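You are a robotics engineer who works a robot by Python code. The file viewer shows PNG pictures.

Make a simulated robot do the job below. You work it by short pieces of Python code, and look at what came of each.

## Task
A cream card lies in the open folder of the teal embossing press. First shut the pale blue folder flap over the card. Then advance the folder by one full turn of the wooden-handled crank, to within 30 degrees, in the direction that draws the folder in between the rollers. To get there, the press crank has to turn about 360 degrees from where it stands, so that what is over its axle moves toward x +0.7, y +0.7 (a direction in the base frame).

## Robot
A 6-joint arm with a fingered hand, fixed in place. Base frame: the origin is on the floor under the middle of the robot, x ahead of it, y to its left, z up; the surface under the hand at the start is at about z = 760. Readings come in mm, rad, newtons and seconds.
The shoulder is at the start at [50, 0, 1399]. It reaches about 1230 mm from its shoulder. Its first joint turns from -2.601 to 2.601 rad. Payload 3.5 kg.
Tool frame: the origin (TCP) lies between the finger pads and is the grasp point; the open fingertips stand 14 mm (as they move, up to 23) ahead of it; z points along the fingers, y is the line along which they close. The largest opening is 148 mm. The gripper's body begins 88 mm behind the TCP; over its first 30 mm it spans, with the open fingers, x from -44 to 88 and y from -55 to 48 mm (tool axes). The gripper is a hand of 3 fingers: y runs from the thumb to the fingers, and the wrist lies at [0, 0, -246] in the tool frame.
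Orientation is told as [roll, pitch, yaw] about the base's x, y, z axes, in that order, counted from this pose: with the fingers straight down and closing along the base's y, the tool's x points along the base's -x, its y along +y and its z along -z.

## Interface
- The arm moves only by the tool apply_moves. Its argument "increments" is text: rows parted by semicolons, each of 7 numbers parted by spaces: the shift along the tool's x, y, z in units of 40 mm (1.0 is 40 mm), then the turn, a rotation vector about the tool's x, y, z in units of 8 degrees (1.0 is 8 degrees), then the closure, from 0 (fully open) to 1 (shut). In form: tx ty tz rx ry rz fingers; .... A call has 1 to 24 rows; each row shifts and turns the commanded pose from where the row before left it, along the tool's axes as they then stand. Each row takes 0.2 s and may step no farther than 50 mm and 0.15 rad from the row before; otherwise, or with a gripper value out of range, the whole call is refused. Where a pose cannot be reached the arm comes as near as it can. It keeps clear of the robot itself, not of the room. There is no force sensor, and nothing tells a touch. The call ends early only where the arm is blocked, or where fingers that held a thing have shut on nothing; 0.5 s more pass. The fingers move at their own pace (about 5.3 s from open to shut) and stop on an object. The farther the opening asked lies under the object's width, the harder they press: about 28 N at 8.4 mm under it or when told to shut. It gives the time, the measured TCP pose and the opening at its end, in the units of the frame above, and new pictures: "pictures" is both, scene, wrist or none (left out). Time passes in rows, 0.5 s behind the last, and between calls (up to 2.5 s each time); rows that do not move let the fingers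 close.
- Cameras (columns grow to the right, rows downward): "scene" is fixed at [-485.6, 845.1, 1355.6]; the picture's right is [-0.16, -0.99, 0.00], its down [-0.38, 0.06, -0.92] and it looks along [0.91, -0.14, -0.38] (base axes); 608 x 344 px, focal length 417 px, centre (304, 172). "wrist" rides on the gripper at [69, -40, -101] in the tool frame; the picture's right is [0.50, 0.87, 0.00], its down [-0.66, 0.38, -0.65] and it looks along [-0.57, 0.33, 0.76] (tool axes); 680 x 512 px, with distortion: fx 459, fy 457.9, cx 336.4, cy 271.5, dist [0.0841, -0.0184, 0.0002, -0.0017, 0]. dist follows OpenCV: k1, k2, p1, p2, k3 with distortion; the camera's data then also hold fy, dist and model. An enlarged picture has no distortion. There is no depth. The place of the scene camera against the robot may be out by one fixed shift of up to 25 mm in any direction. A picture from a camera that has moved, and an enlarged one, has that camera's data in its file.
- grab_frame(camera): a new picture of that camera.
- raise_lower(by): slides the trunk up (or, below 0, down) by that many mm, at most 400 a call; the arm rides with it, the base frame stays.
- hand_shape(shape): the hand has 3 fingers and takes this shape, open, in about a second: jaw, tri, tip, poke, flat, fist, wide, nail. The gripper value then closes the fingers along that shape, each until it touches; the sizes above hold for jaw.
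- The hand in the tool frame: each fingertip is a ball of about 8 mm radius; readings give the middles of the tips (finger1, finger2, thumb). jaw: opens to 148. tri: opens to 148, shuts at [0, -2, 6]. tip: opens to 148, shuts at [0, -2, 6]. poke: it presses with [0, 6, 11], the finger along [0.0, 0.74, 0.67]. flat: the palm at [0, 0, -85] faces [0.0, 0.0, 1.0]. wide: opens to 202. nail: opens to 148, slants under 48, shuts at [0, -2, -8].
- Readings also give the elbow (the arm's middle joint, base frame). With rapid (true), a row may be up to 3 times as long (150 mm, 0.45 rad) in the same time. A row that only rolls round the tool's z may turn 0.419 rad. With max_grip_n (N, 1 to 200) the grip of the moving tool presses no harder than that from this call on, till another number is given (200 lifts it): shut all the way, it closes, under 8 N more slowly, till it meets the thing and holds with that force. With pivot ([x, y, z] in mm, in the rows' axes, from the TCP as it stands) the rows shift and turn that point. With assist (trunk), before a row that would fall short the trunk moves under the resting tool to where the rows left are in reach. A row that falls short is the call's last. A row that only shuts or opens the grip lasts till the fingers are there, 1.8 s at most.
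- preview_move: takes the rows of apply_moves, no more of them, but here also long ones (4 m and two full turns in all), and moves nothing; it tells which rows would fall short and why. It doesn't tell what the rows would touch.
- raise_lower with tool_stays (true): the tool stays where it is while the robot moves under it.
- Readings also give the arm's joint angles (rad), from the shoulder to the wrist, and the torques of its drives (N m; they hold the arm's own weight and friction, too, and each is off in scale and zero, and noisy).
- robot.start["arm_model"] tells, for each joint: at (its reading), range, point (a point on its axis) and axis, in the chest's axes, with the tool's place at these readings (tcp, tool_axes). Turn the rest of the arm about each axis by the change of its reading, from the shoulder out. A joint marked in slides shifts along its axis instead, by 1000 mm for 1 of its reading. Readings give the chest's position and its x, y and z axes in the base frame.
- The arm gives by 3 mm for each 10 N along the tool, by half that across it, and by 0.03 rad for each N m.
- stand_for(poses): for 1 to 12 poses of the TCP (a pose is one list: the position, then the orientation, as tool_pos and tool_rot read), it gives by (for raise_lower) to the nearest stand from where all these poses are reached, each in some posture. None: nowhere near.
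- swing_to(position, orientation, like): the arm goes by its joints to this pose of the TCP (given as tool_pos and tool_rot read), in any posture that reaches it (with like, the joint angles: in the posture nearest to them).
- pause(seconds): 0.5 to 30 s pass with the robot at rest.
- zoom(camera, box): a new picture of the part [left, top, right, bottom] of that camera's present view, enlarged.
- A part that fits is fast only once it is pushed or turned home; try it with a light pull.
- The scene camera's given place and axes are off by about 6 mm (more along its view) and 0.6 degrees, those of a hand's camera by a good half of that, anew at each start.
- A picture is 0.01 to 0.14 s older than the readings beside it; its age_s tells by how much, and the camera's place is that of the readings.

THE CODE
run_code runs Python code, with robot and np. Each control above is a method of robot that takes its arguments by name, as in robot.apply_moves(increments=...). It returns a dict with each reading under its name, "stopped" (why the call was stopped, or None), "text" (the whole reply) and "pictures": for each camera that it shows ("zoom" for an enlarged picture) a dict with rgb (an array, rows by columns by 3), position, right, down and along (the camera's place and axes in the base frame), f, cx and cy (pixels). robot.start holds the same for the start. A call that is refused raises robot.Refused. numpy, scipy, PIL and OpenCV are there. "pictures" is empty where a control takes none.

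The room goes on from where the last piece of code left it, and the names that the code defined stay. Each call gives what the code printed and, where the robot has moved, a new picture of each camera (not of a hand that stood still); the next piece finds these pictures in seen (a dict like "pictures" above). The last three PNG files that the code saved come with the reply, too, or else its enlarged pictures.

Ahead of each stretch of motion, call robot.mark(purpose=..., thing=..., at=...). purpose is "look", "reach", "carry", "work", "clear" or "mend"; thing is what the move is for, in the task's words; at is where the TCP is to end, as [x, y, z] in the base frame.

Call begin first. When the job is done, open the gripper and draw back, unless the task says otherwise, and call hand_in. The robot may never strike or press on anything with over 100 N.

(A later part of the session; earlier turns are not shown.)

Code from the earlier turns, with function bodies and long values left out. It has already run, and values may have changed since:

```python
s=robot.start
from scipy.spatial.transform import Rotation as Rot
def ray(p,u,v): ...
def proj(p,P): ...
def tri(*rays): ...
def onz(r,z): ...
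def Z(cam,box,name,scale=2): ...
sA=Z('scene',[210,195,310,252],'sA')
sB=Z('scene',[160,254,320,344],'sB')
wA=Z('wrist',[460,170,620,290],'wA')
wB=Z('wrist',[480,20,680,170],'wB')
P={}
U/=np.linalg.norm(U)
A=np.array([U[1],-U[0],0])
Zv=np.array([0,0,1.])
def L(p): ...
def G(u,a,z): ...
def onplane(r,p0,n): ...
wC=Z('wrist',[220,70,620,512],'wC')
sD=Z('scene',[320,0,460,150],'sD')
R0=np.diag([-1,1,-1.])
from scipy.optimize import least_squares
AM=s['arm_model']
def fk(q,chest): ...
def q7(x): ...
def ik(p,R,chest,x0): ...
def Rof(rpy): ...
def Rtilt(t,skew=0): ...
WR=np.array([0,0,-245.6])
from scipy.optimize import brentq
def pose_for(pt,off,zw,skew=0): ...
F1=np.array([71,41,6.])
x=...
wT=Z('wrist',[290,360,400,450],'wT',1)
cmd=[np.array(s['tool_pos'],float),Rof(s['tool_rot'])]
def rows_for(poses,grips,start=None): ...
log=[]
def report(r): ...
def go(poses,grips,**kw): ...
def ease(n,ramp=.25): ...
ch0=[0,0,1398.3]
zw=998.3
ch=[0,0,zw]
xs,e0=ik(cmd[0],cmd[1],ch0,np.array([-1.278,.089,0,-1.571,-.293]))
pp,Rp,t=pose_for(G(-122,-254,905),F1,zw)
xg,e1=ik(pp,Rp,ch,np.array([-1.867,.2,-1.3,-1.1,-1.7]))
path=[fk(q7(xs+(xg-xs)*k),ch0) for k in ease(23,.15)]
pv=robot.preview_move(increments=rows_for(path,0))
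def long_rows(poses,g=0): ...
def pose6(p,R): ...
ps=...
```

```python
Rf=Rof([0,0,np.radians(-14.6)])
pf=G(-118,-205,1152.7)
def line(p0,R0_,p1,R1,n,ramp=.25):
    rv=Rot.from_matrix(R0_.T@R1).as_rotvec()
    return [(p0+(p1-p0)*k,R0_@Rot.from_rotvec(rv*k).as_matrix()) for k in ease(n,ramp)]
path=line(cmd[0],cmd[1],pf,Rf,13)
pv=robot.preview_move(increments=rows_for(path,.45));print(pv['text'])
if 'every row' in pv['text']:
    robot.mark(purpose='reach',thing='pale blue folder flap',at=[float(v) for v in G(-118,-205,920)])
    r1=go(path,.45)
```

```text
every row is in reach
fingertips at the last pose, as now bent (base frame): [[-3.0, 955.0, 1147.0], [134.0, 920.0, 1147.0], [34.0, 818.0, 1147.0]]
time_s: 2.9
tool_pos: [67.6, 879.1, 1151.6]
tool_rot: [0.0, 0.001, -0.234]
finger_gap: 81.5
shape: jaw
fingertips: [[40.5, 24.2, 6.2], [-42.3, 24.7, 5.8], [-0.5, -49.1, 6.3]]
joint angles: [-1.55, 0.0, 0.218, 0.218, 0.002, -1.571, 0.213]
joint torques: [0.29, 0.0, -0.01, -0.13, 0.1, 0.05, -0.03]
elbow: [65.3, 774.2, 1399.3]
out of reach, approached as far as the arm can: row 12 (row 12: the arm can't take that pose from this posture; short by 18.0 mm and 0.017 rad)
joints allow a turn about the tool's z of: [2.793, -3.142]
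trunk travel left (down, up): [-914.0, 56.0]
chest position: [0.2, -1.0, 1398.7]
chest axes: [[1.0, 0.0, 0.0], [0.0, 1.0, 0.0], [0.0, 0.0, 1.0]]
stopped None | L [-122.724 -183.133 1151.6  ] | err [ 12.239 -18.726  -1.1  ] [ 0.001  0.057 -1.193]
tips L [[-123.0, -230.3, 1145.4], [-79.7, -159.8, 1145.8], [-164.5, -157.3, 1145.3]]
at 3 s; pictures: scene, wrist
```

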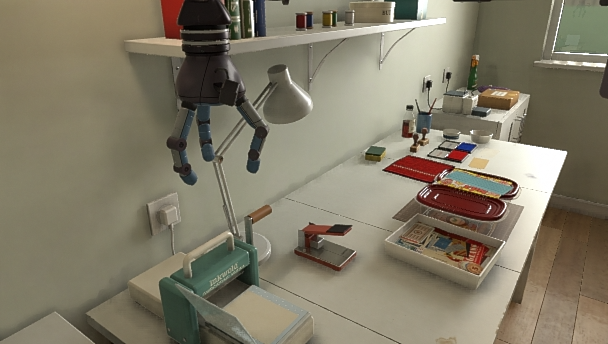

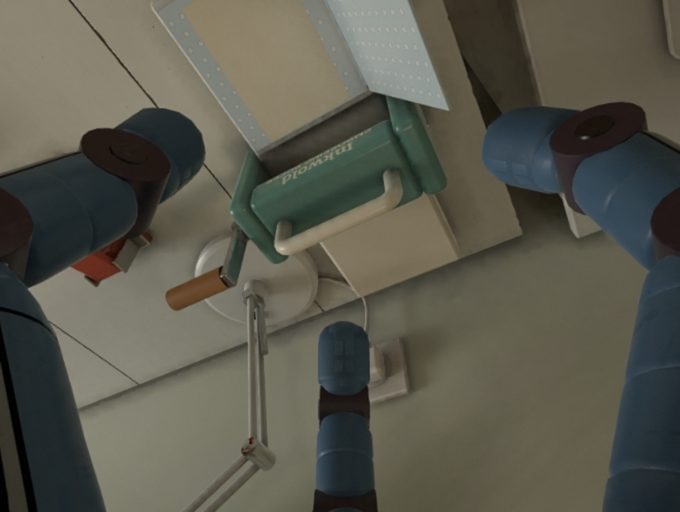

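```python
S1=seen['scene'];W1=seen['wrist']
cmd[0]=np.array(r1['tool_pos']);cmd[1]=Rof(r1['tool_rot'])
for dz in [-6,-4,-3,-2,-1.5,-1,-.5,0,.5,1,1.5,2,3,4,6]:
    print(dz,robot.preview_move(increments="0 0 %f 0 0 0 .45"%(dz/40))['text'].replace('\n',' | '))
print(robot.preview_move(increments=long_rows([(np.r_[pf[:2],cmd[0][2]],Rf)],.45))['text'])
print(path[10][0],path[11][0])
w1A=Z('wrist',[150,130,350,330],'w1A')
w1B=Z('wrist',[280,0,480,150],'w1B')
w1C=Z('wrist',[130,0,350,165],'w1C')
```

```text
-6 would fall short: row 1 (row 1: the arm can't take that pose from this posture; short by 5.0 mm and 0.0 rad; no clear posture reaches the last pose from here; with assist the robot looks for a place from which the rows are in reach) | fingertips at the last pose, as now bent (base frame): [[32.0, 911.0, 1150.0], [114.0, 891.0, 1150.0], [55.0, 830.0, 1150.0]]
-4 would fall short: row 1 (row 1: the arm can't take that pose from this posture; short by 3.0 mm and 0.0 rad; another posture of the arm reaches the last pose; with assist the robot looks for a place from which the rows are in reach) | fingertips at the last pose, as now bent (base frame): [[32.0, 911.0, 1148.0], [114.0, 891.0, 1148.0], [55.0, 830.0, 1148.0]]
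-3 every row is in reach | fingertips at the last pose, as now bent (base frame): [[32.0, 911.0, 1147.0], [114.0, 891.0, 1147.0], [55.0, 830.0, 1147.0]]
-2 every row is in reach | fingertips at the last pose, as now bent (base frame): [[32.0, 911.0, 1146.0], [114.0, 891.0, 1146.0], [55.0, 830.0, 1146.0]]
-1.5 every row is in reach | fingertips at the last pose, as now bent (base frame): [[32.0, 911.0, 1145.0], [114.0, 891.0, 1145.0], [55.0, 830.0, 1145.0]]
-1 every row is in reach | fingertips at the last pose, as now bent (base frame): [[32.0, 911.0, 1145.0], [114.0, 891.0, 1145.0], [55.0, 830.0, 1145.0]]
-0.5 every row is in reach | fingertips at the last pose, as now bent (base frame): [[32.0, 911.0, 1144.0], [114.0, 891.0, 1144.0], [55.0, 830.0, 1144.0]]
0 every row is in reach | fingertips at the last pose, as now bent (base frame): [[32.0, 911.0, 1144.0], [114.0, 891.0, 1144.0], [55.0, 830.0, 1144.0]]
0.5 every row is in reach | fingertips at the last pose, as now bent (base frame): [[32.0, 911.0, 1143.0], [114.0, 891.0, 1143.0], [55.0, 830.0, 1143.0]]
1 every row is in reach | fingertips at the last pose, as now bent (base frame): [[32.0, 911.0, 1143.0], [114.0, 891.0, 1143.0], [55.0, 830.0, 1143.0]]
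1.5 every row is in reach | fingertips at the last pose, as now bent (base frame): [[32.0, 911.0, 1142.0], [114.0, 891.0, 1142.0], [55.0, 830.0, 1142.0]]
2 every row is in reach | fingertips at the last pose, as now bent (base frame): [[32.0, 911.0, 1142.0], [114.0, 891.0, 1142.0], [55.0, 830.0, 1142.0]]
3 would fall short: row 1 (row 1: the arm can't take that pose from this posture; short by 4.0 mm and 0.0 rad; no clear posture reaches the last pose from here; with assist the robot looks for a place from which the rows are in reach) | fingertips at the last pose, as now bent (base frame): [[32.0, 911.0, 1141.0], [114.0, 891.0, 1141.0], [55.0, 830.0, 1141.0]]
4 would fall short: row 1 (row 1: the arm can't take that pose from this posture; short by 5.0 mm and 0.0 rad; no clear posture reaches the last pose from here; with assist the robot looks for a place from which the rows are in reach) | fingertips at the last pose, as now bent (base frame): [[32.0, 911.0, 1140.0], [114.0, 891.0, 1140.0], [55.0, 830.0, 1140.0]]
6 would fall short: row 1 (row 1: the arm can't take that pose from this posture; short by 7.0 mm and 0.0 rad; no clear posture reaches the last pose from here; with assist the robot looks for a place from which the rows are in reach) | fingertips at the last pose, as now bent (base frame): [[32.0, 911.0, 1138.0], [114.0, 891.0, 1138.0], [55.0, 830.0, 1138.0]]
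every row is in reach
fingertips at the last pose, as now bent (base frame): [[20.0, 931.0, 1144.0], [102.0, 909.0, 1144.0], [42.0, 849.0, 1144.0]]
[  66.292  878.461 1152.7  ] [  58.094  892.985 1152.7  ]
at 3 s; pictures: scene, wrist, w1A.png, w1B.png, w1C.png
```

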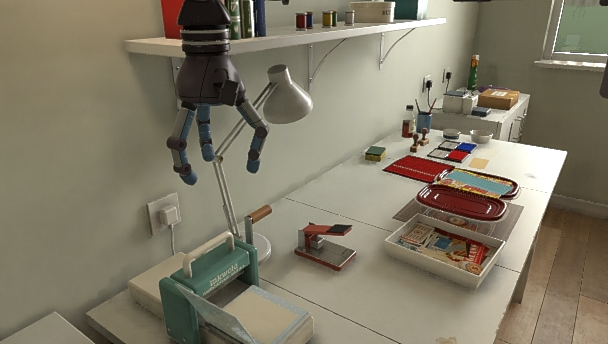

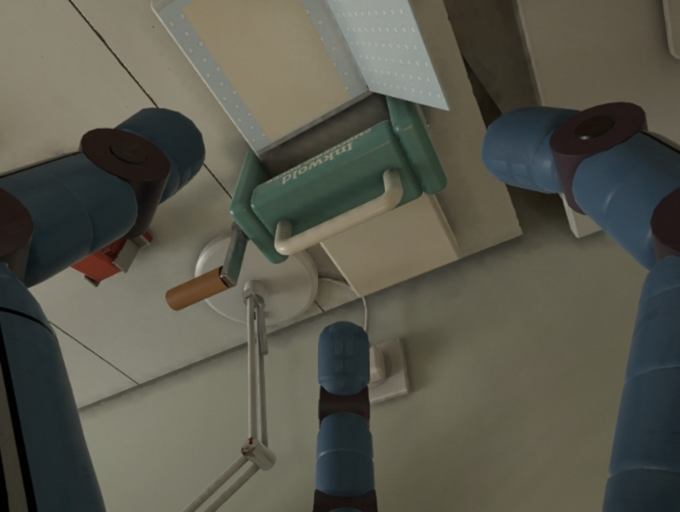

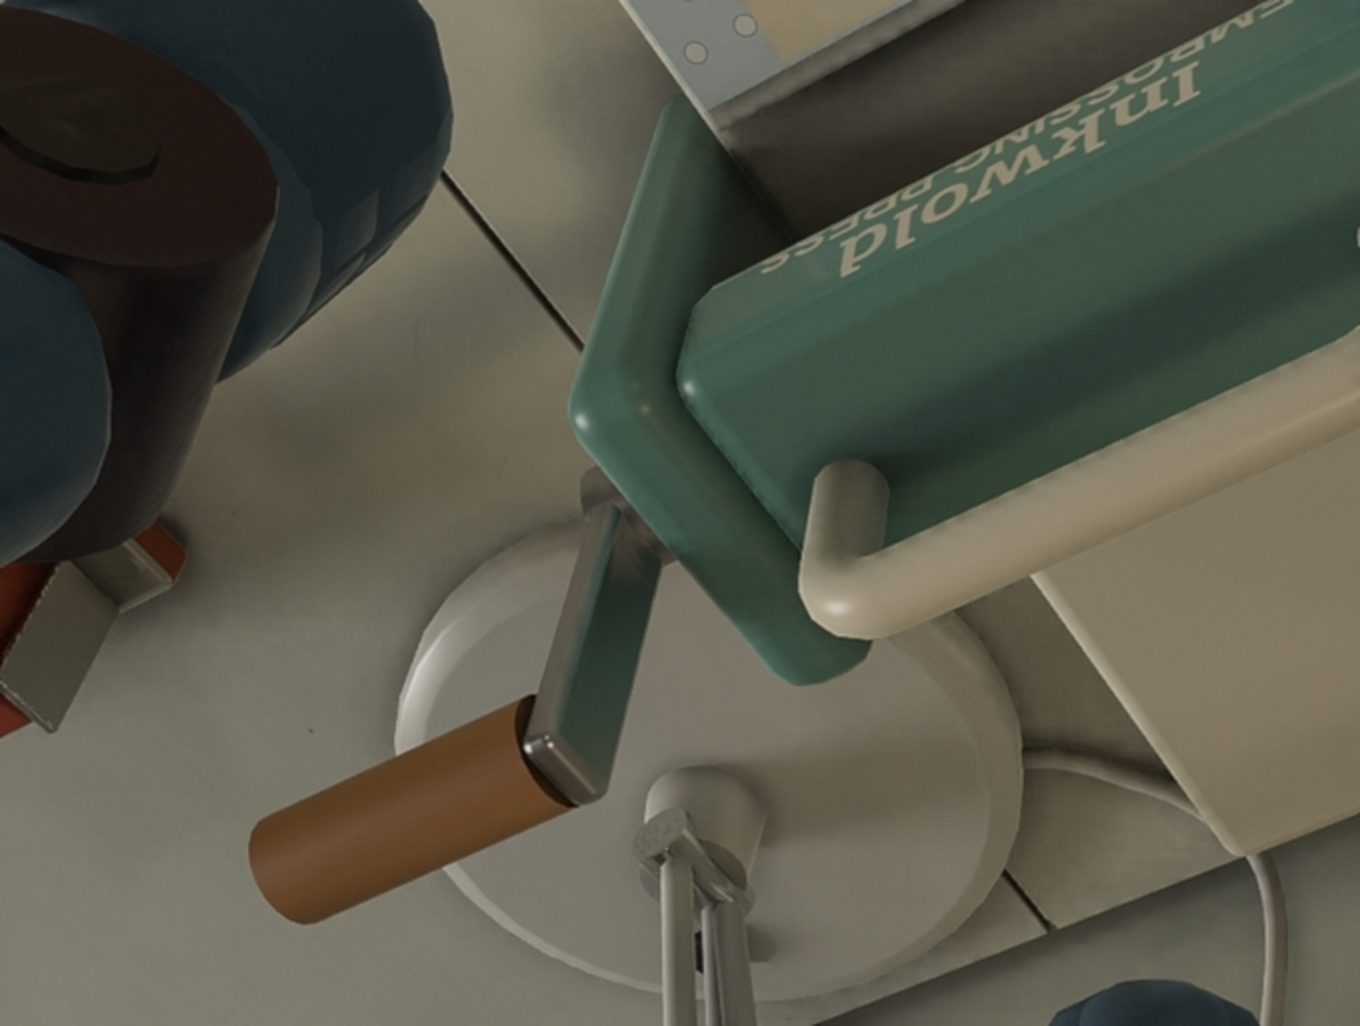

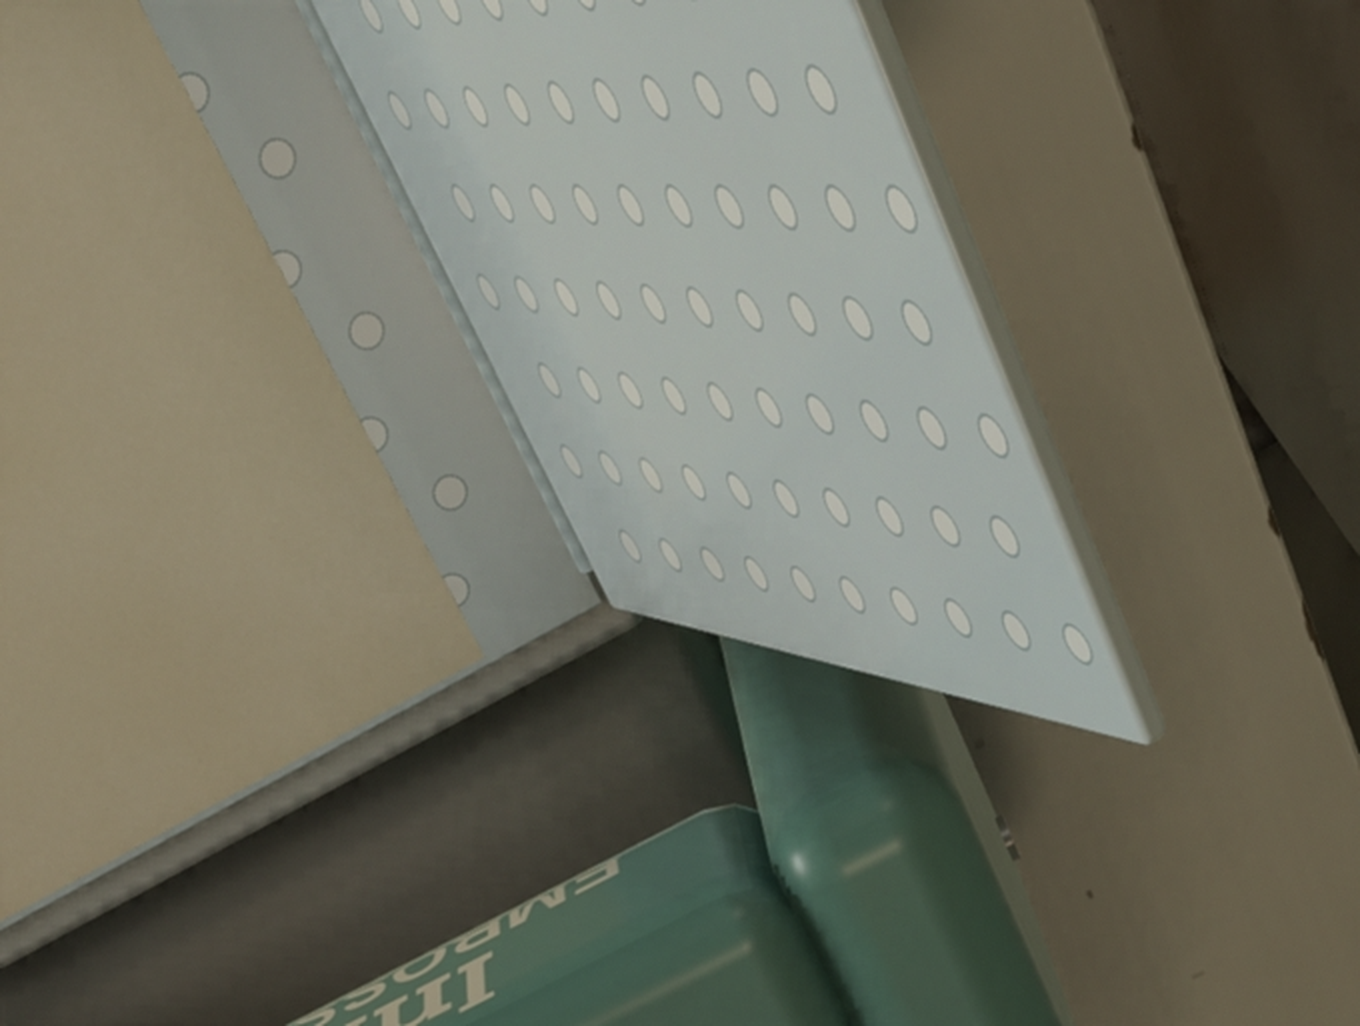

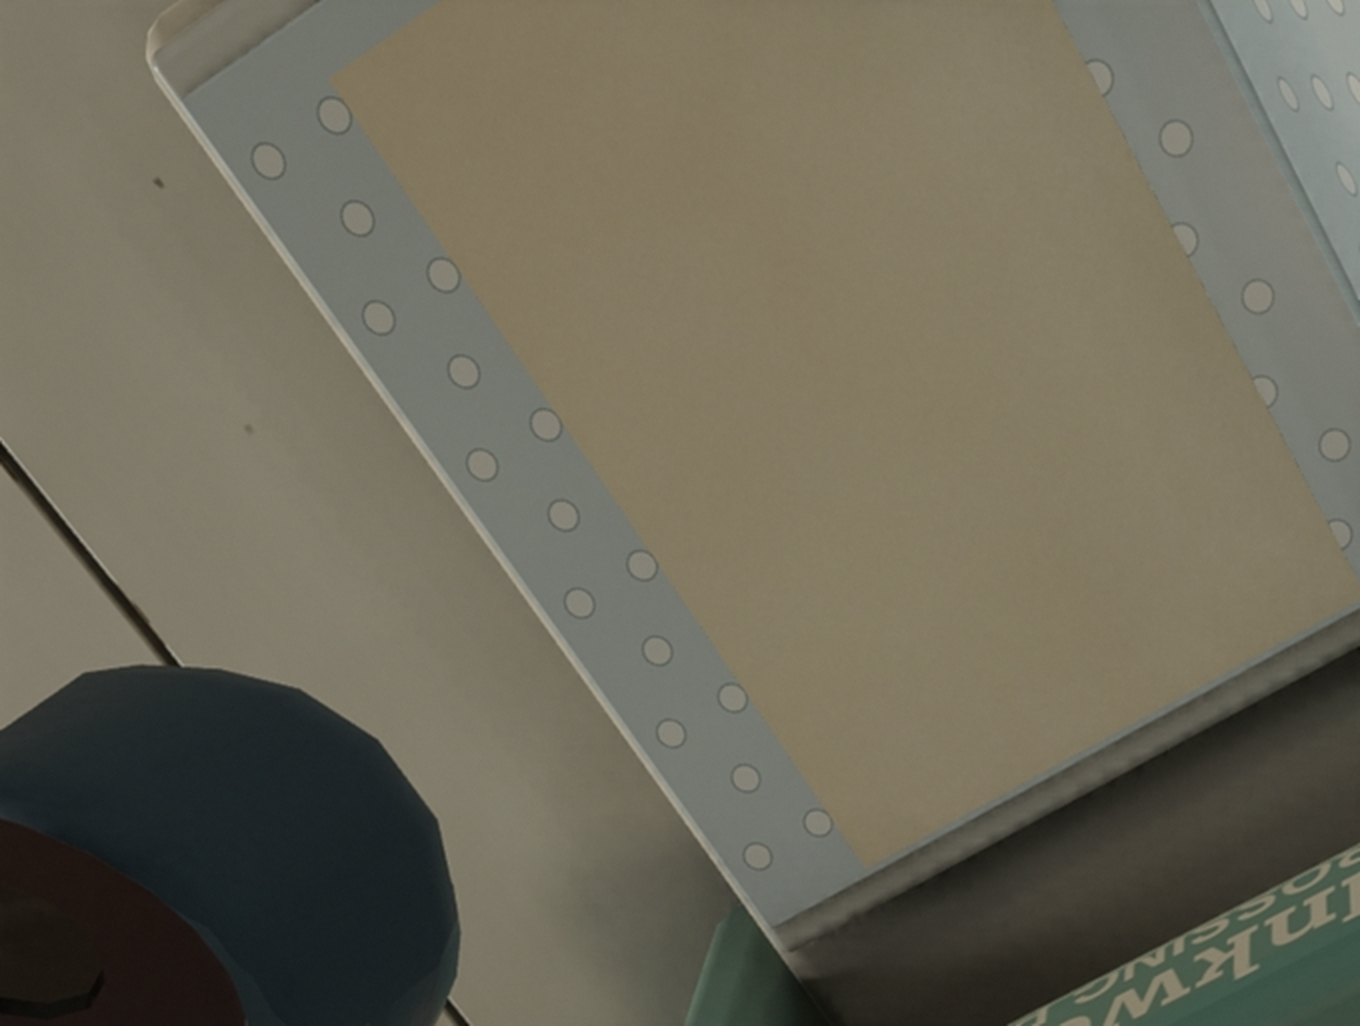

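```python
sE=Z('scene',[150,95,290,190],'sE')
w1T=Z('wrist',[290,310,400,400],'w1T',1)
w1D=Z('wrist',[60,330,300,510],'w1D',2)
def tipsG(r):
    return np.array([np.array(r['tool_pos'])+Rof(r['tool_rot'])@np.array(t) for t in r['fingertips']])
print(proj(sE,tipsG(r1)));print(proj(W1,tipsG(r1)));print(proj(w1T,tipsG(r1)[2]));print(proj(wT,tipsG(s)[2]))
import re
def est_cmd(tips,g):
    X=[];Y=[]
    for d in [(1900.3,0,0),(-1900.1,0,0),(0,1900.6,0),(0,-1900.8,0),(0,0,1900.45),(0,0,-1900.2)]:
        r=robot.preview_move(increments="%f %f %f 0 0 0 %f"%(d[0]/40,d[1]/40,d[2]/40,g))
        y=np.array(eval(r['text'].split('(base frame):')[1].split('\n')[0]))
        X+=list(np.array(tips)+d);Y+=list(y)
    X=np.array(X);Y=np.array(Y)
    R=Rot.align_vectors(Y-Y.mean(0),X-X.mean(0))[0].as_matrix()
    return Y.mean(0)-R@X.mean(0),R
p,R=est_cmd(r1['fingertips'],.45);print(p,np.array(pose6(p,R))[3:].round(4).tolist())
```

```text
[[398.384 563.058]
 [527.058 406.608]
 [843.275 492.492]]
[[501.136 167.705]
 [338.74  350.194]
 [169.293 162.56 ]]
[[-652.704 -838.192]]
[[-1498.467 -1541.001]]
Traceback (most recent call last):
  File "code12", line 18, in <module>
    p,R=est_cmd(r1['fingertips'],.45);print(p,np.array(pose6(p,R))[3:].round(4).tolist())
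        ~~~~~~~^^^^^^^^^^^^^^^^^^^^^^
  File "code12", line 12, in est_cmd
    r=robot.preview_move(increments="%f %f %f 0 0 0 %f"%(d[0]/40,d[1]/40,d[2]/40,g))
Refused: 47.5075 is not a number from -37.5 to 37.5
at 3 s; pictures: sE.png, w1T.png, w1D.png
```

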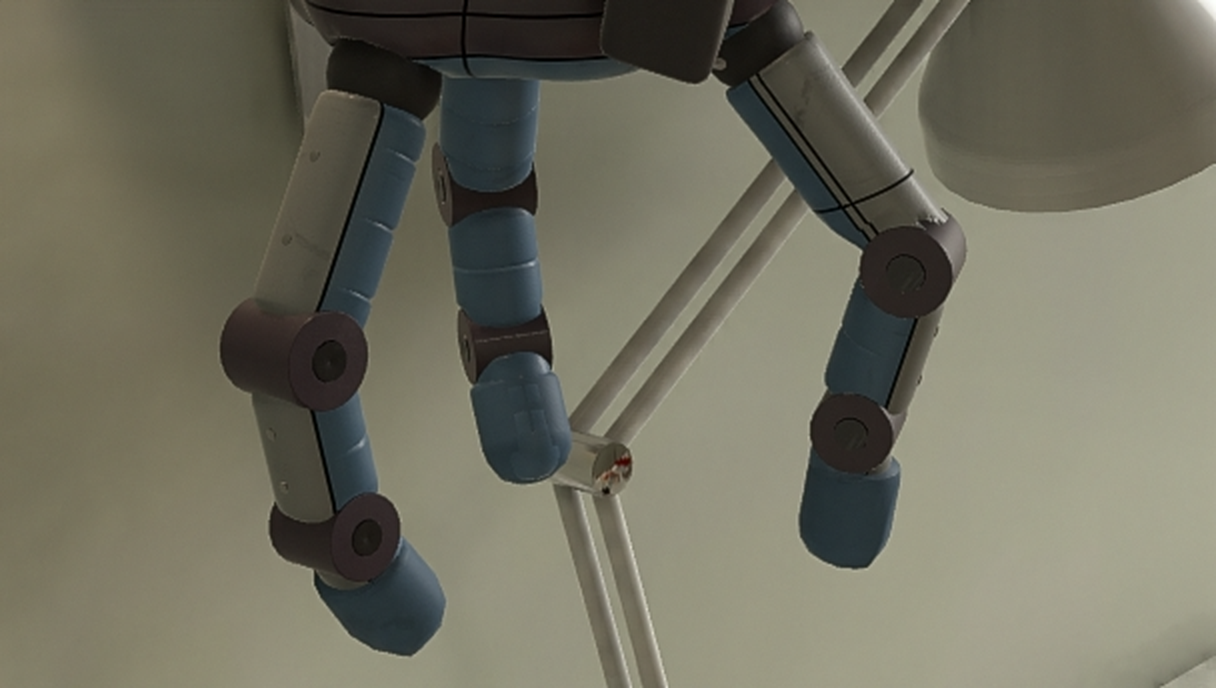

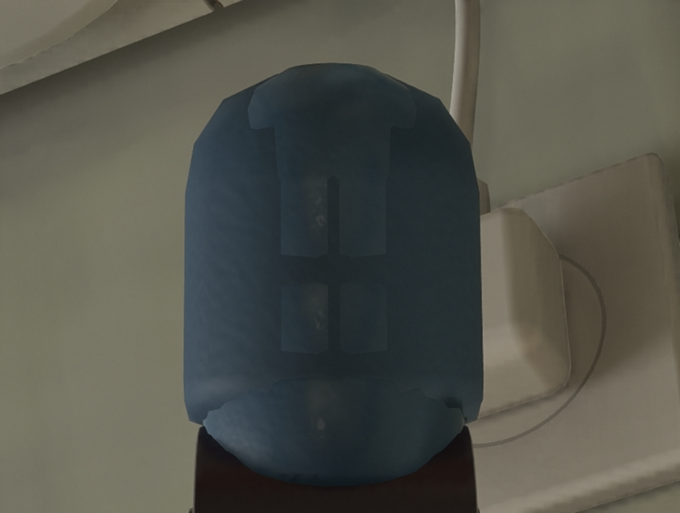

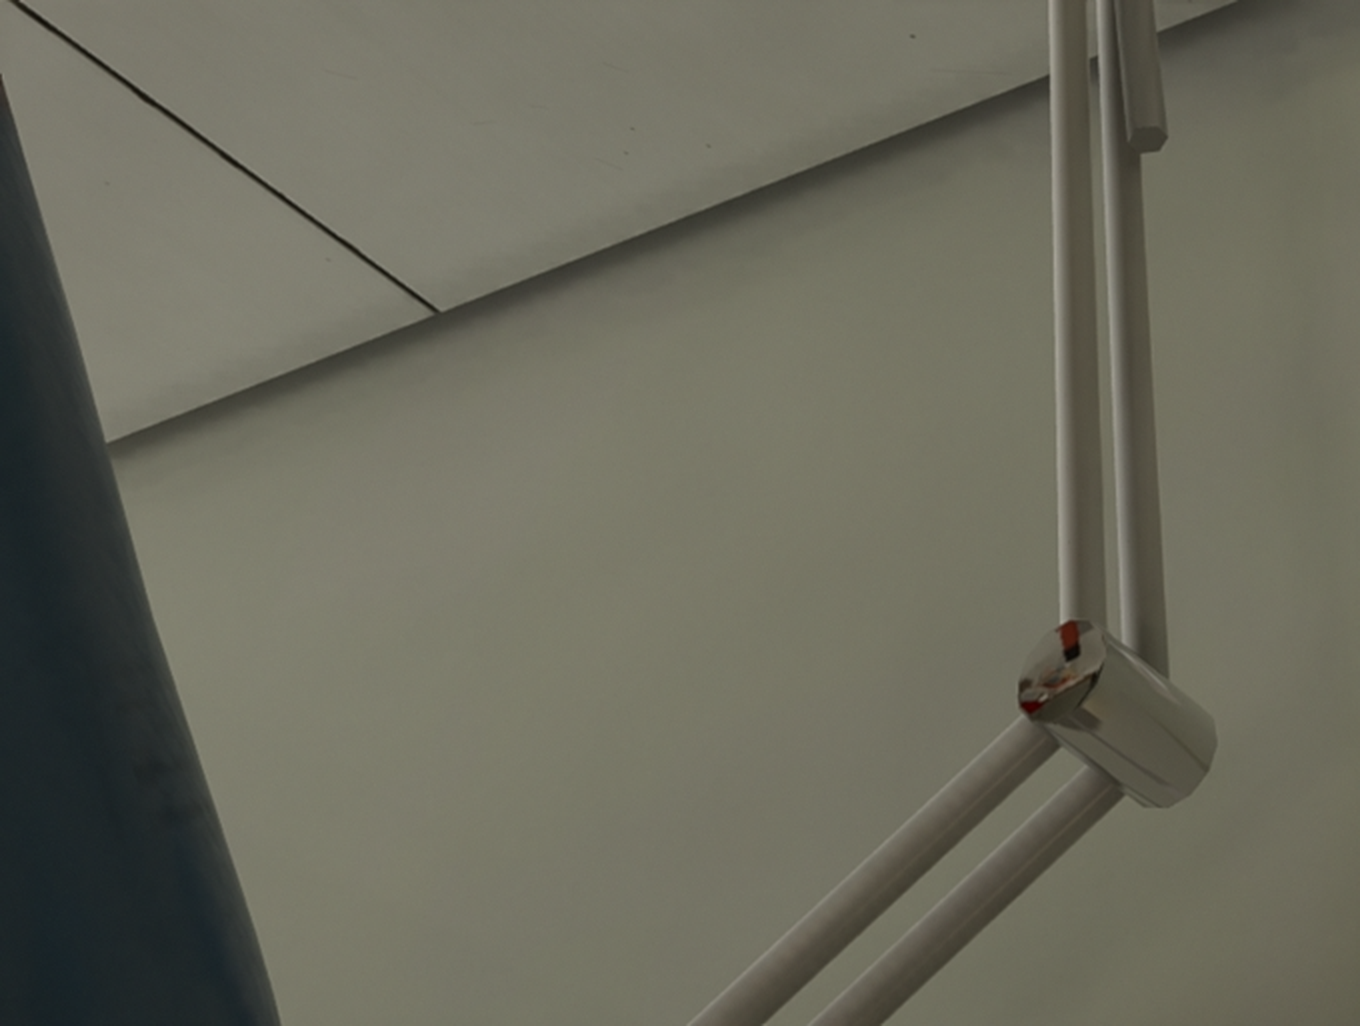

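```python
def est_cmd(tips,g):
    X=[];Y=[]
    for d in [(1400.3,0,0),(-1400.1,0,0),(0,1400.6,0),(0,-1400.8,0),(0,0,1400.45),(0,0,-1400.2)]:
        r=robot.preview_move(increments="%f %f %f 0 0 0 %f"%(d[0]/40,d[1]/40,d[2]/40,g))
        y=np.array(eval(r['text'].split('(base frame):')[1].split('\n')[0]))
        X+=list(np.array(tips)+d);Y+=list(y)
    X=np.array(X);Y=np.array(Y)
    R=Rot.align_vectors(Y-Y.mean(0),X-X.mean(0))[0].as_matrix()
    return Y.mean(0)-R@X.mean(0),R
p,R=est_cmd(r1['fingertips'],.45);print(p,np.array(pose6(p,R))[3:].round(4).tolist())
obs={'htip':[(sA,719,167),(wA,169,822),(w1A,288,871)],'hbase':[(sA,488,301),(wA,782,703),(w1A,552,751)],
'fcorner':[(sB,716,241),(wB,608,733),(w1C,775,927)],'card':[(sB,670,279),(wB,756,693),(w1C,869,868)],
'd1':[(sB,733,266),(wB,654,650),(w1C,758,856)],'d2':[(sB,704,289),(wB,741,629),(w1C,818,822)],'d3':[(sB,798,298),(wB,662,491),(w1C,671,733)],
'd4':[(sB,865,331),(wB,671,320),(w1C,579,603)],'d5':[(sB,934,365),(wB,681,137),(w1C,482,465)],'d7':[(sB,1078,435),(w1C,268,160)],
'card2':[(sB,1056,470),(w1C,331,77)],'flapc':[(sB,119,231),(w1B,1152,741)],
'seam':[(sA,893,30),(wC,314,645),(w1D,440,312)],'spring':[(sA,177,128),(wC,882,620),(w1D,1150,138)],
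'ear':[(sA,1071,417),(wC,555,366),(w1A,53,730)],'bedc':[(wC,1020,526)],
}
del obs['bedc']
known=[(sD,503,626,tipsG(s)[0]),(sD,403,528,tipsG(s)[1]),(sD,740,556,tipsG(s)[2]),(sE,400,610,tipsG(r1)[0]),(sE,526,440,tipsG(r1)[1]),(sE,846,523,tipsG(r1)[2]),
(w1T,333,208,tipsG(r1)[1]),(wT,330,228,tipsG(s)[1]),(W1,511,155,tipsG(r1)[0]),(W1,175,149,tipsG(r1)[2])]
def is_scene(p): return abs(p['position'][0]+485.6)<1
def corr(p,c=None):
    c=CAL if c is None else c
    e=c[:6] if is_scene(p) else c[6:12]
    R=np.stack([p['right'],p['down'],p['along']],1);q=dict(p)
    q['position']=np.array(p['position'])+R@e[:3];R2=R@Rot.from_rotvec(np.radians(e[3:])).as_matrix()
    q['right'],q['down'],q['along']=R2.T;return q
def BA(obs,known):
    def f(c):
        r=[c[:3]/12,c[3:6]/.5,c[6:9]/3,c[9:12]/.3]
        for k,o in obs.items():
            rs=[ray(corr(p,c),u,v) for p,u,v in o];X,_=tri(*rs)
            for oo,d in rs: r.append(np.cross(X-oo,d)/(.25+.001*np.linalg.norm(X-oo)))
        for p,u,v,X in known:
            oo,d=ray(corr(p,c),u,v);r.append(np.cross(X-oo,d)/1.5)
        return np.concatenate(r)
    r=least_squares(f,np.zeros(12),loss='soft_l1',diff_step=1e-4,x_scale=1.0,jac='3-point') if False else least_squares(f,np.zeros(12)+.01,loss='soft_l1')
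    print('cal',r.x,'cost',r.cost,'sd',np.sqrt(np.diag(np.linalg.inv(r.jac.T@r.jac))));return r.x
CAL=BA(obs,known)
def cr(p,u,v): return ray(corr(p),u,v)
for k,o in obs.items():
    P[k],e=tri(*[cr(*a) for a in o]);print(k,L(P[k]),e)
print([round(float(np.linalg.norm(np.cross(X-cr(p,u,v)[0],cr(p,u,v)[1]))),1) for p,u,v,X in known])
print('hinge',L(onplane(cr(w1B,612,606),P['fcorner'],U)),'hub',L(onplane(cr(wA,566,328),P['hbase'],A)))
```

```text
[  66.199  877.77  1149.975] [0.0, -0.0001, -0.2383]
cal [ 0.732 -5.346 -7.015  0.015  0.103  0.602 -1.518  1.931  1.925  0.168
 -0.196  0.342] cost 7.624448379065348 sd [2.191 3.1   2.28  0.25  0.167 0.226 0.916 1.116 1.728 0.273 0.173 0.106]
htip [  0.982  65.594 935.361] [0.9, 0.5, 0.5]
hbase [  1.446   3.982 935.687] [0.6, 0.6, 0.2]
fcorner [-47.171 -46.739 821.72 ] [0.2, 0.1, 0.3]
card [-48.283 -66.035 822.464] [0.0, 0.1, 0.1]
d1 [-58.372 -52.097 822.253] [0.2, 0.0, 0.2]
d2 [-58.301 -63.527 822.2  ] [0.2, 0.1, 0.2]
d3 [-81.033 -52.161 822.167] [0.2, 0.1, 0.2]
d4 [-103.735  -52.255  822.1  ] [0.2, 0.1, 0.3]
d5 [-126.41   -52.392  822.031] [0.2, 0.1, 0.3]
d7 [-171.622  -52.49   821.895] [0.1, 0.1]
card2 [-175.332  -67.045  823.382] [0.0, 0.0]
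flapc [ -46.771 -226.629  939.073] [0.1, 0.1]
seam [237.725 415.235 756.172] [0.1, 0.8, 0.8]
spring [132.991  56.322 908.287] [0.5, 0.3, 0.5]
ear [  6.308 181.876 824.059] [0.4, 0.3, 0.1]
[1.1, 1.7, 1.0, 1.6, 0.5, 1.6, 0.5, 0.5, 0.8, 1.6]
hinge [ -47.171 -173.071  826.638] hub [  2.549   3.982 864.949]
at 3 s; pictures: scene, wrist
```

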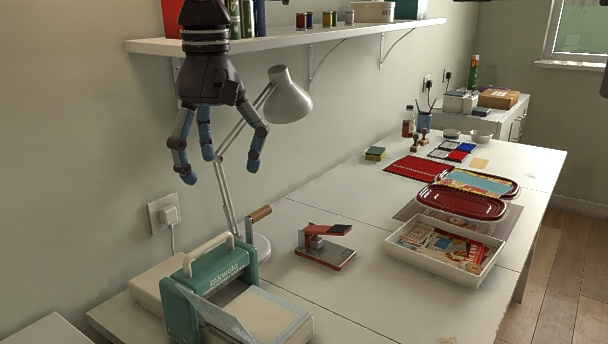

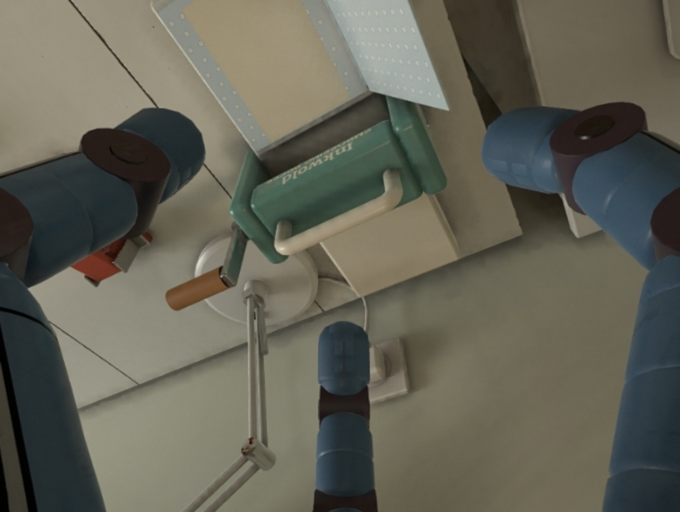

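```python
cmd[0],cmd[1]=p,R
robot.mark(purpose='reach',thing='pale blue folder flap',at=[float(v) for v in G(-119,-200,923)])
r2=go(line(cmd[0],cmd[1],G(-119,-200,1150.6),Rf,2),.45)
f1=L(tipsG(r2)[0])
if f1[1]<-243:
    r3=robot.raise_lower(by=-228);cmd[0][2]-=228;report(r3)
```

```text
time_s: 3.7
tool_pos: [61.1, 892.9, 1152.1]
tool_rot: [0.0, 0.004, -0.255]
finger_gap: 81.5
shape: jaw
fingertips: [[40.5, 24.2, 6.2], [-42.3, 24.7, 5.8], [-0.5, -49.1, 6.3]]
joint angles: [-1.559, 0.0, 0.227, 0.227, 0.003, -1.571, 0.241]
joint torques: [-0.23, 0.0, 0.05, 0.05, 0.02, -0.01, 0.03]
elbow: [60.4, 792.7, 1395.7]
joints allow a turn about the tool's z of: [0.0, 0.0]
trunk travel left (down, up): [-914.0, 56.0]
chest position: [0.1, -0.8, 1398.7]
chest axes: [[1.0, 0.0, 0.0], [0.0, 1.0, -0.0002], [0.0, 0.0002, 1.0]]
stopped None | L [-117.472 -197.455 1152.1  ] | err [ 2.884 -0.701  1.5  ] [-0.     0.229  0.01 ]
tips L [[-116.8, -244.7, 1146.1], [-74.9, -173.2, 1146.1], [-159.7, -172.5, 1145.8]]
time_s: 6.6
tool_pos: [59.0, 892.9, 924.2]
tool_rot: [0.0, 0.004, -0.255]
finger_gap: 81.5
shape: jaw
fingertips: [[40.5, 24.2, 6.2], [-42.3, 24.7, 5.8], [-0.5, -49.1, 6.3]]
joint angles: [-1.559, 0.0, 0.227, 0.227, 0.003, -1.569, 0.243]
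joint torques: [-0.09, 0.01, -0.38, -0.44, 0.05, -0.05, 0.01]
elbow: [59.4, 794.7, 1170.5]
trunk travel left (down, up): [-686.0, 284.0]
chest position: [-0.3, 0.5, 1170.9]
chest axes: [[1.0, 0.0, 0.0001], [0.0, 1.0, -0.0004], [-0.0001, 0.0004, 1.0]]
stopped None | L [-118.948 -198.949  924.2  ] | err [ 0.784 -0.701  1.6  ] [-0.     0.229  0.01 ]
tips L [[-118.3, -246.1, 918.2], [-76.4, -174.7, 918.2], [-161.2, -174.0, 917.9]]
at 7 s; pictures: scene, wrist
```

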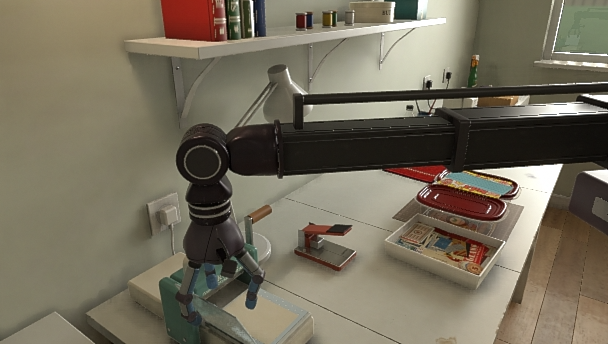

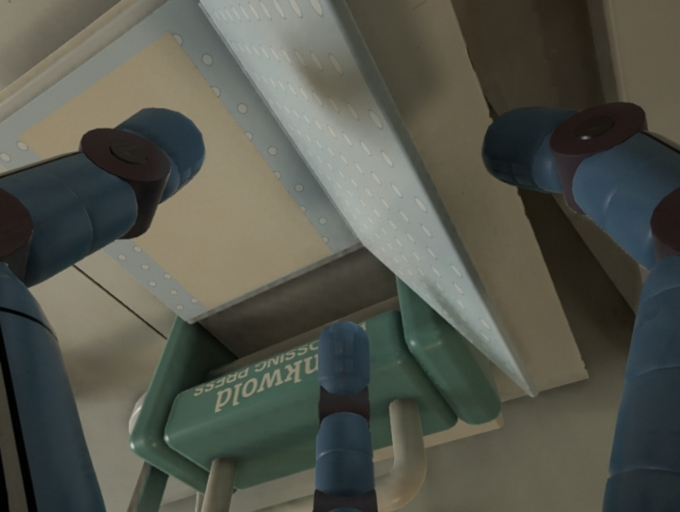

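```python
W3=seen['wrist']
w3A=Z('wrist',[90,215,250,335],'w3A');w3B=Z('wrist',[300,200,580,410],'w3B')
p,R=est_cmd(r3['fingertips'],.45);print(p,cmd[0],np.array(pose6(p,R))[3:].round(4).tolist())
cmd[0],cmd[1]=p,R
for dz in [-3.5,-3,-2.5,2,2.5,3]:
    print(dz,robot.preview_move(increments="0 0 %f 0 0 0 .45"%(dz/40))['text'][:30])
pe=G(-119,-58,p[2]+.5)
path=line(cmd[0],cmd[1],pe,Rf,15,.15)
pv=robot.preview_move(increments=rows_for(path,.45));print(pv['text'])
if 'every row' in pv['text']:
    robot.mark(purpose='work',thing='pale blue folder flap',at=[float(v) for v in pe])
    r4=go(path,.45)
```

```text
[ 59.649 892.893 925.142] [ 58.216 893.601 922.6  ] [-0.0001, -0.0, -0.2546]
-3.5 would fall short: row 1 (row 1
-3 would fall short: row 1 (row 1
-2.5 every row is in reach
fingerti
2 every row is in reach
fingerti
2.5 every row is in reach
fingerti
3 every row is in reach
fingerti
every row is in reach
fingertips at the last pose, as now bent (base frame): [[126.0, 828.0, 919.0], [207.0, 807.0, 919.0], [148.0, 747.0, 919.0]]
time_s: 10.1
tool_pos: [160.4, 793.6, 924.9]
tool_rot: [0.0, 0.004, -0.253]
finger_gap: 81.8
shape: jaw
fingertips: [[40.5, 24.2, 6.2], [-42.3, 24.7, 5.8], [-0.5, -49.1, 6.3]]
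joint angles: [-1.431, 0.0, 0.182, 0.182, 0.003, -1.571, 0.115]
joint torques: [0.26, 0.01, -0.3, -0.37, -0.02, -0.08, 0.0]
elbow: [146.6, 695.4, 1170.6]
joints allow a turn about the tool's z of: [2.793, -2.967]
trunk travel left (down, up): [-686.0, 284.0]
chest position: [-0.1, 0.9, 1171.2]
chest axes: [[1.0, 0.0, 0.0001], [0.0, 1.0, -0.0002], [-0.0001, 0.0002, 1.0]]
stopped None | L [-118.354  -57.026  924.9  ] | err [ 1.147 -0.224 -0.742] [ 0.     0.229 -0.104]
tips L [[-117.8, -104.2, 918.9], [-75.8, -32.9, 918.9], [-160.6, -32.0, 918.6]]
at 10 s; pictures: scene, wrist, w3A.png, w3B.png
```

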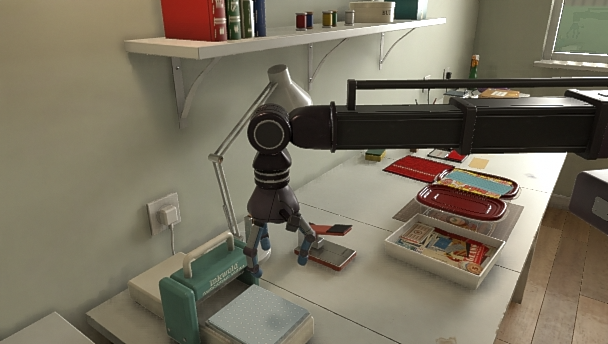

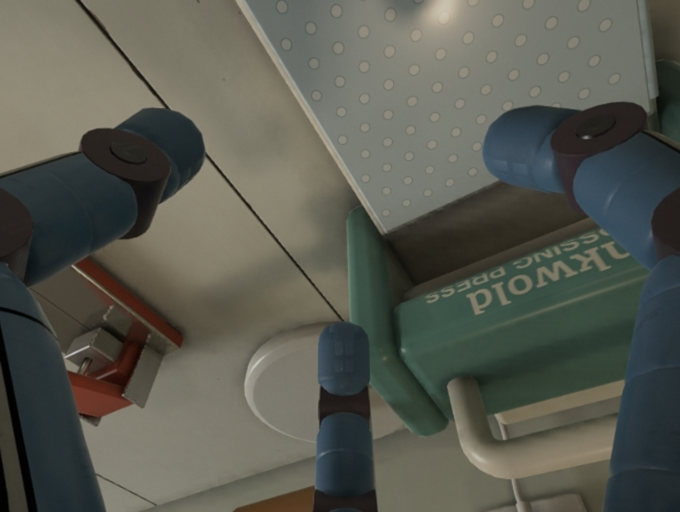

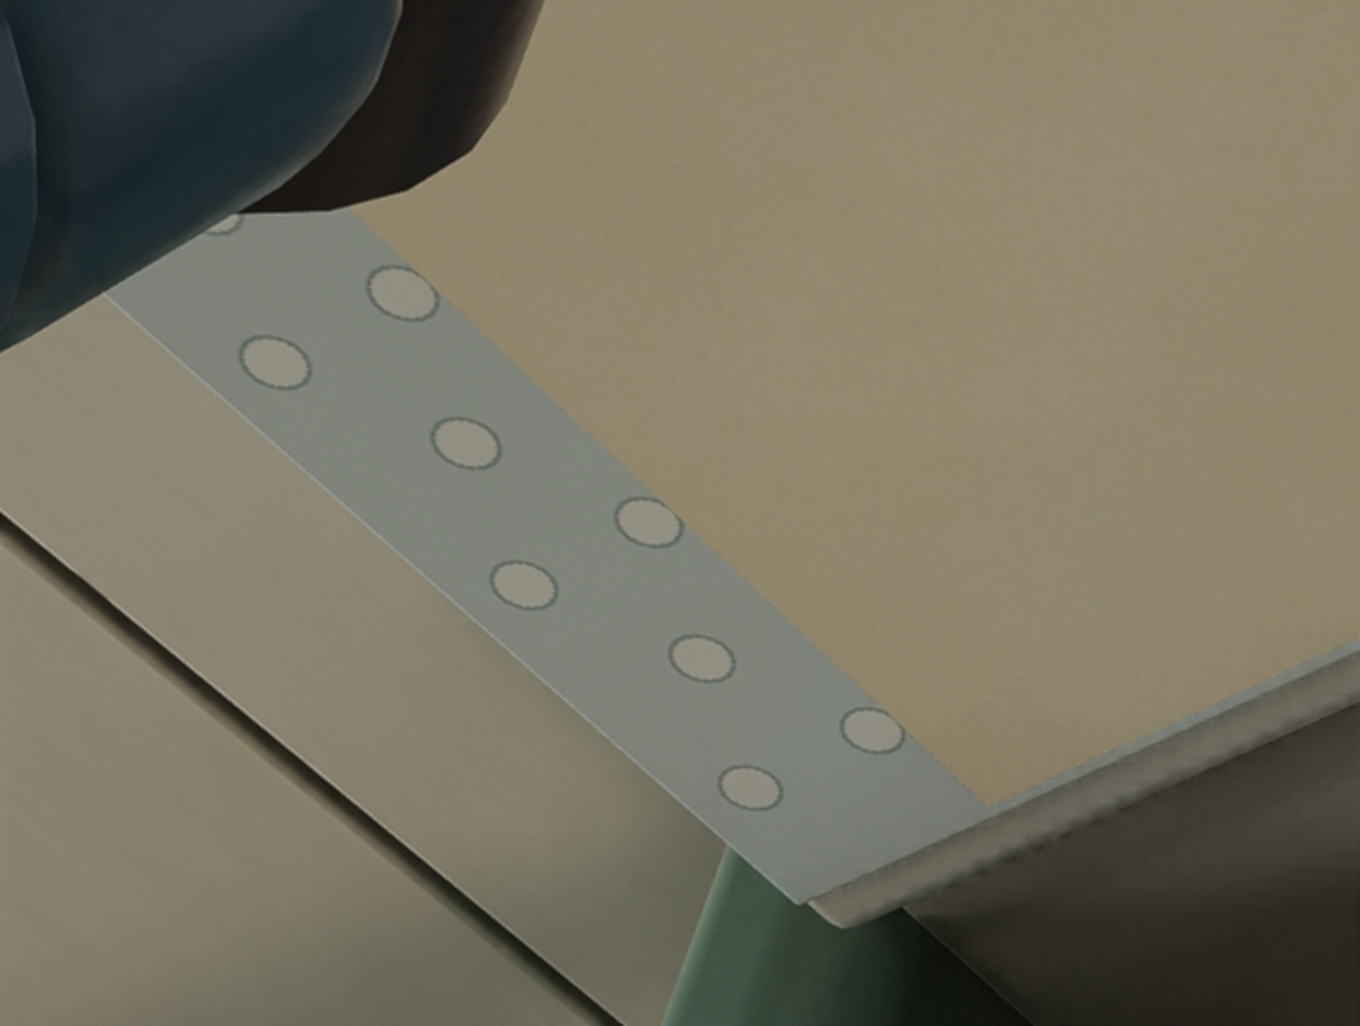

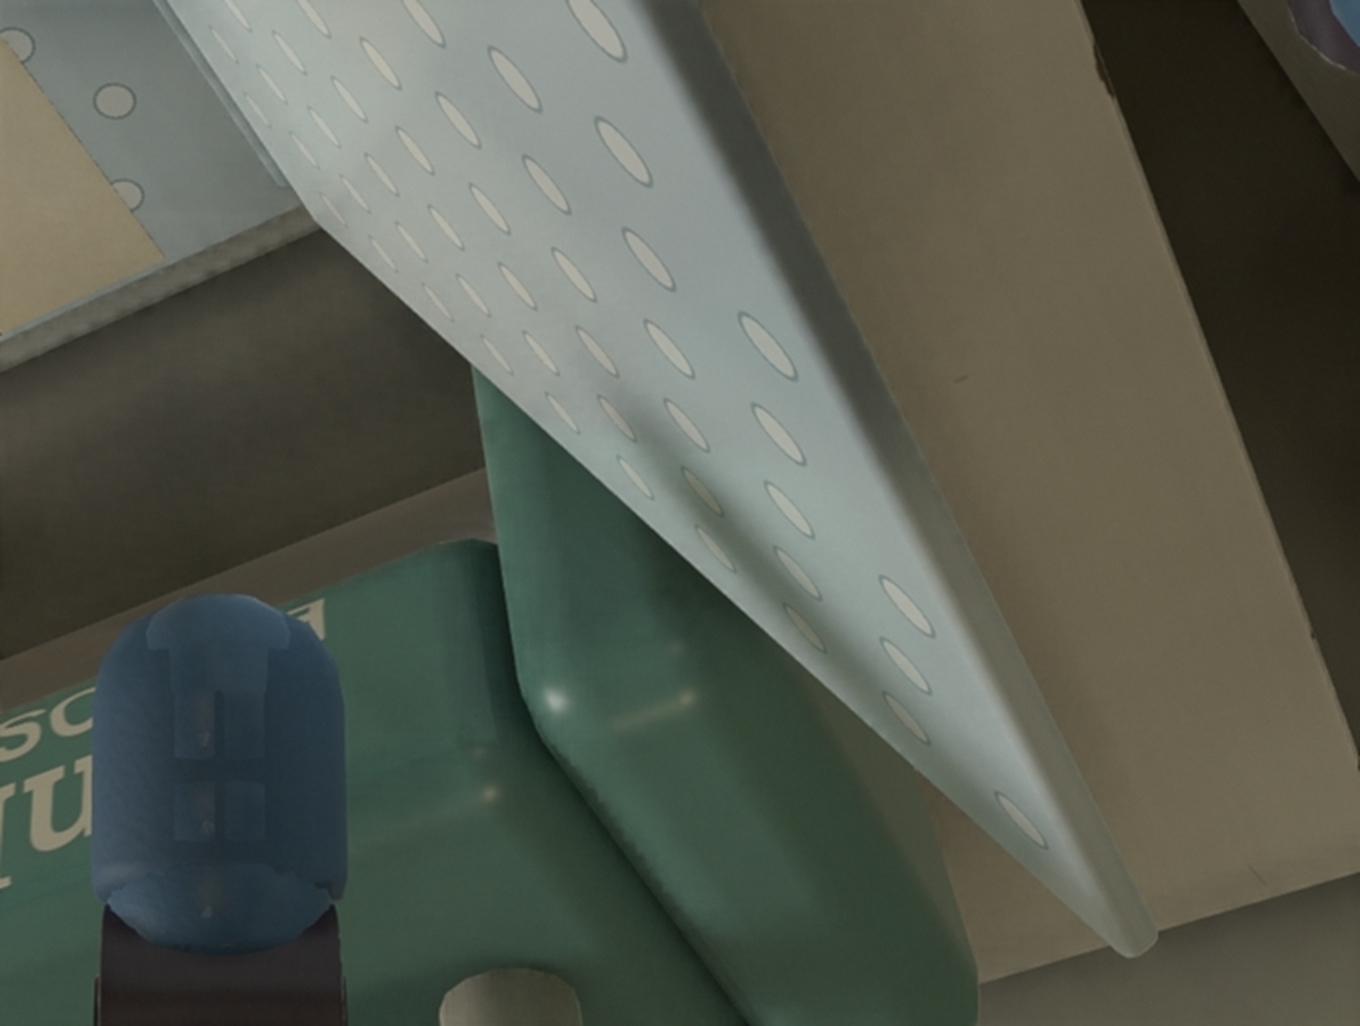

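```python
sF=Z('scene',[160,254,320,344],'sF')
w4A=Z('wrist',[300,130,520,295],'w4A')
sG=Z('scene',[220,50,608,280],'sG')
for k,px in dict(d1=(750,788),d2=(872,731),d3=(523,585),d4=(275,363),fcorner=(799,905),card=(988,806)).items(): obs[k].append((w3A,)+px)
obs['flapc'].append((w3B,1137,953))
CAL=BA(obs,known)
for k,o in obs.items():
    P[k],e=tri(*[cr(*a) for a in o]);print(k,L(P[k]),e)
print('hub',L(onplane(cr(wA,566,328),P['hbase'],A)))
```

```text
cal [-1.636 -4.369 -4.739  0.117  0.321  0.397 -0.224  2.113  4.012  0.16
 -0.603  0.125] cost 13.79055744766681 sd [2.14  2.273 2.066 0.171 0.151 0.158 0.819 0.813 1.734 0.104 0.102 0.066]
htip [  1.013  67.967 934.861] [1.0, 0.2, 0.8]
hbase [  1.735   6.566 934.641] [0.6, 0.1, 0.5]
fcorner [-47.072 -43.307 820.82 ] [0.1, 0.4, 0.8, 0.6]
card [-48.095 -62.571 821.236] [0.2, 0.2, 0.6, 0.4]
d1 [-58.189 -48.693 821.146] [0.3, 0.2, 0.3, 0.4]
d2 [-58.056 -60.1   820.976] [0.3, 0.2, 0.4, 0.3]
d3 [-80.858 -48.788 821.11 ] [0.3, 0.2, 0.3, 0.4]
d4 [-103.538  -48.921  821.095] [0.3, 0.2, 0.2, 0.4]
d5 [-126.025  -49.13   820.857] [0.1, 0.1, 0.1]
d7 [-171.602  -49.887  821.649] [0.1, 0.1]
card2 [-175.287  -64.471  823.108] [0.1, 0.1]
flapc [ -46.78  -224.667  938.481] [0.2, 0.2, 0.2]
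seam [236.206 418.304 757.495] [0.6, 0.7, 1.3]
spring [132.857  59.072 907.311] [0.8, 0.8, 0.9]
ear [  5.765 184.607 824.532] [0.2, 0.3, 0.3]
hub [  3.86    6.566 861.946]
at 10 s; pictures: sF.png, w4A.png, sG.png
```

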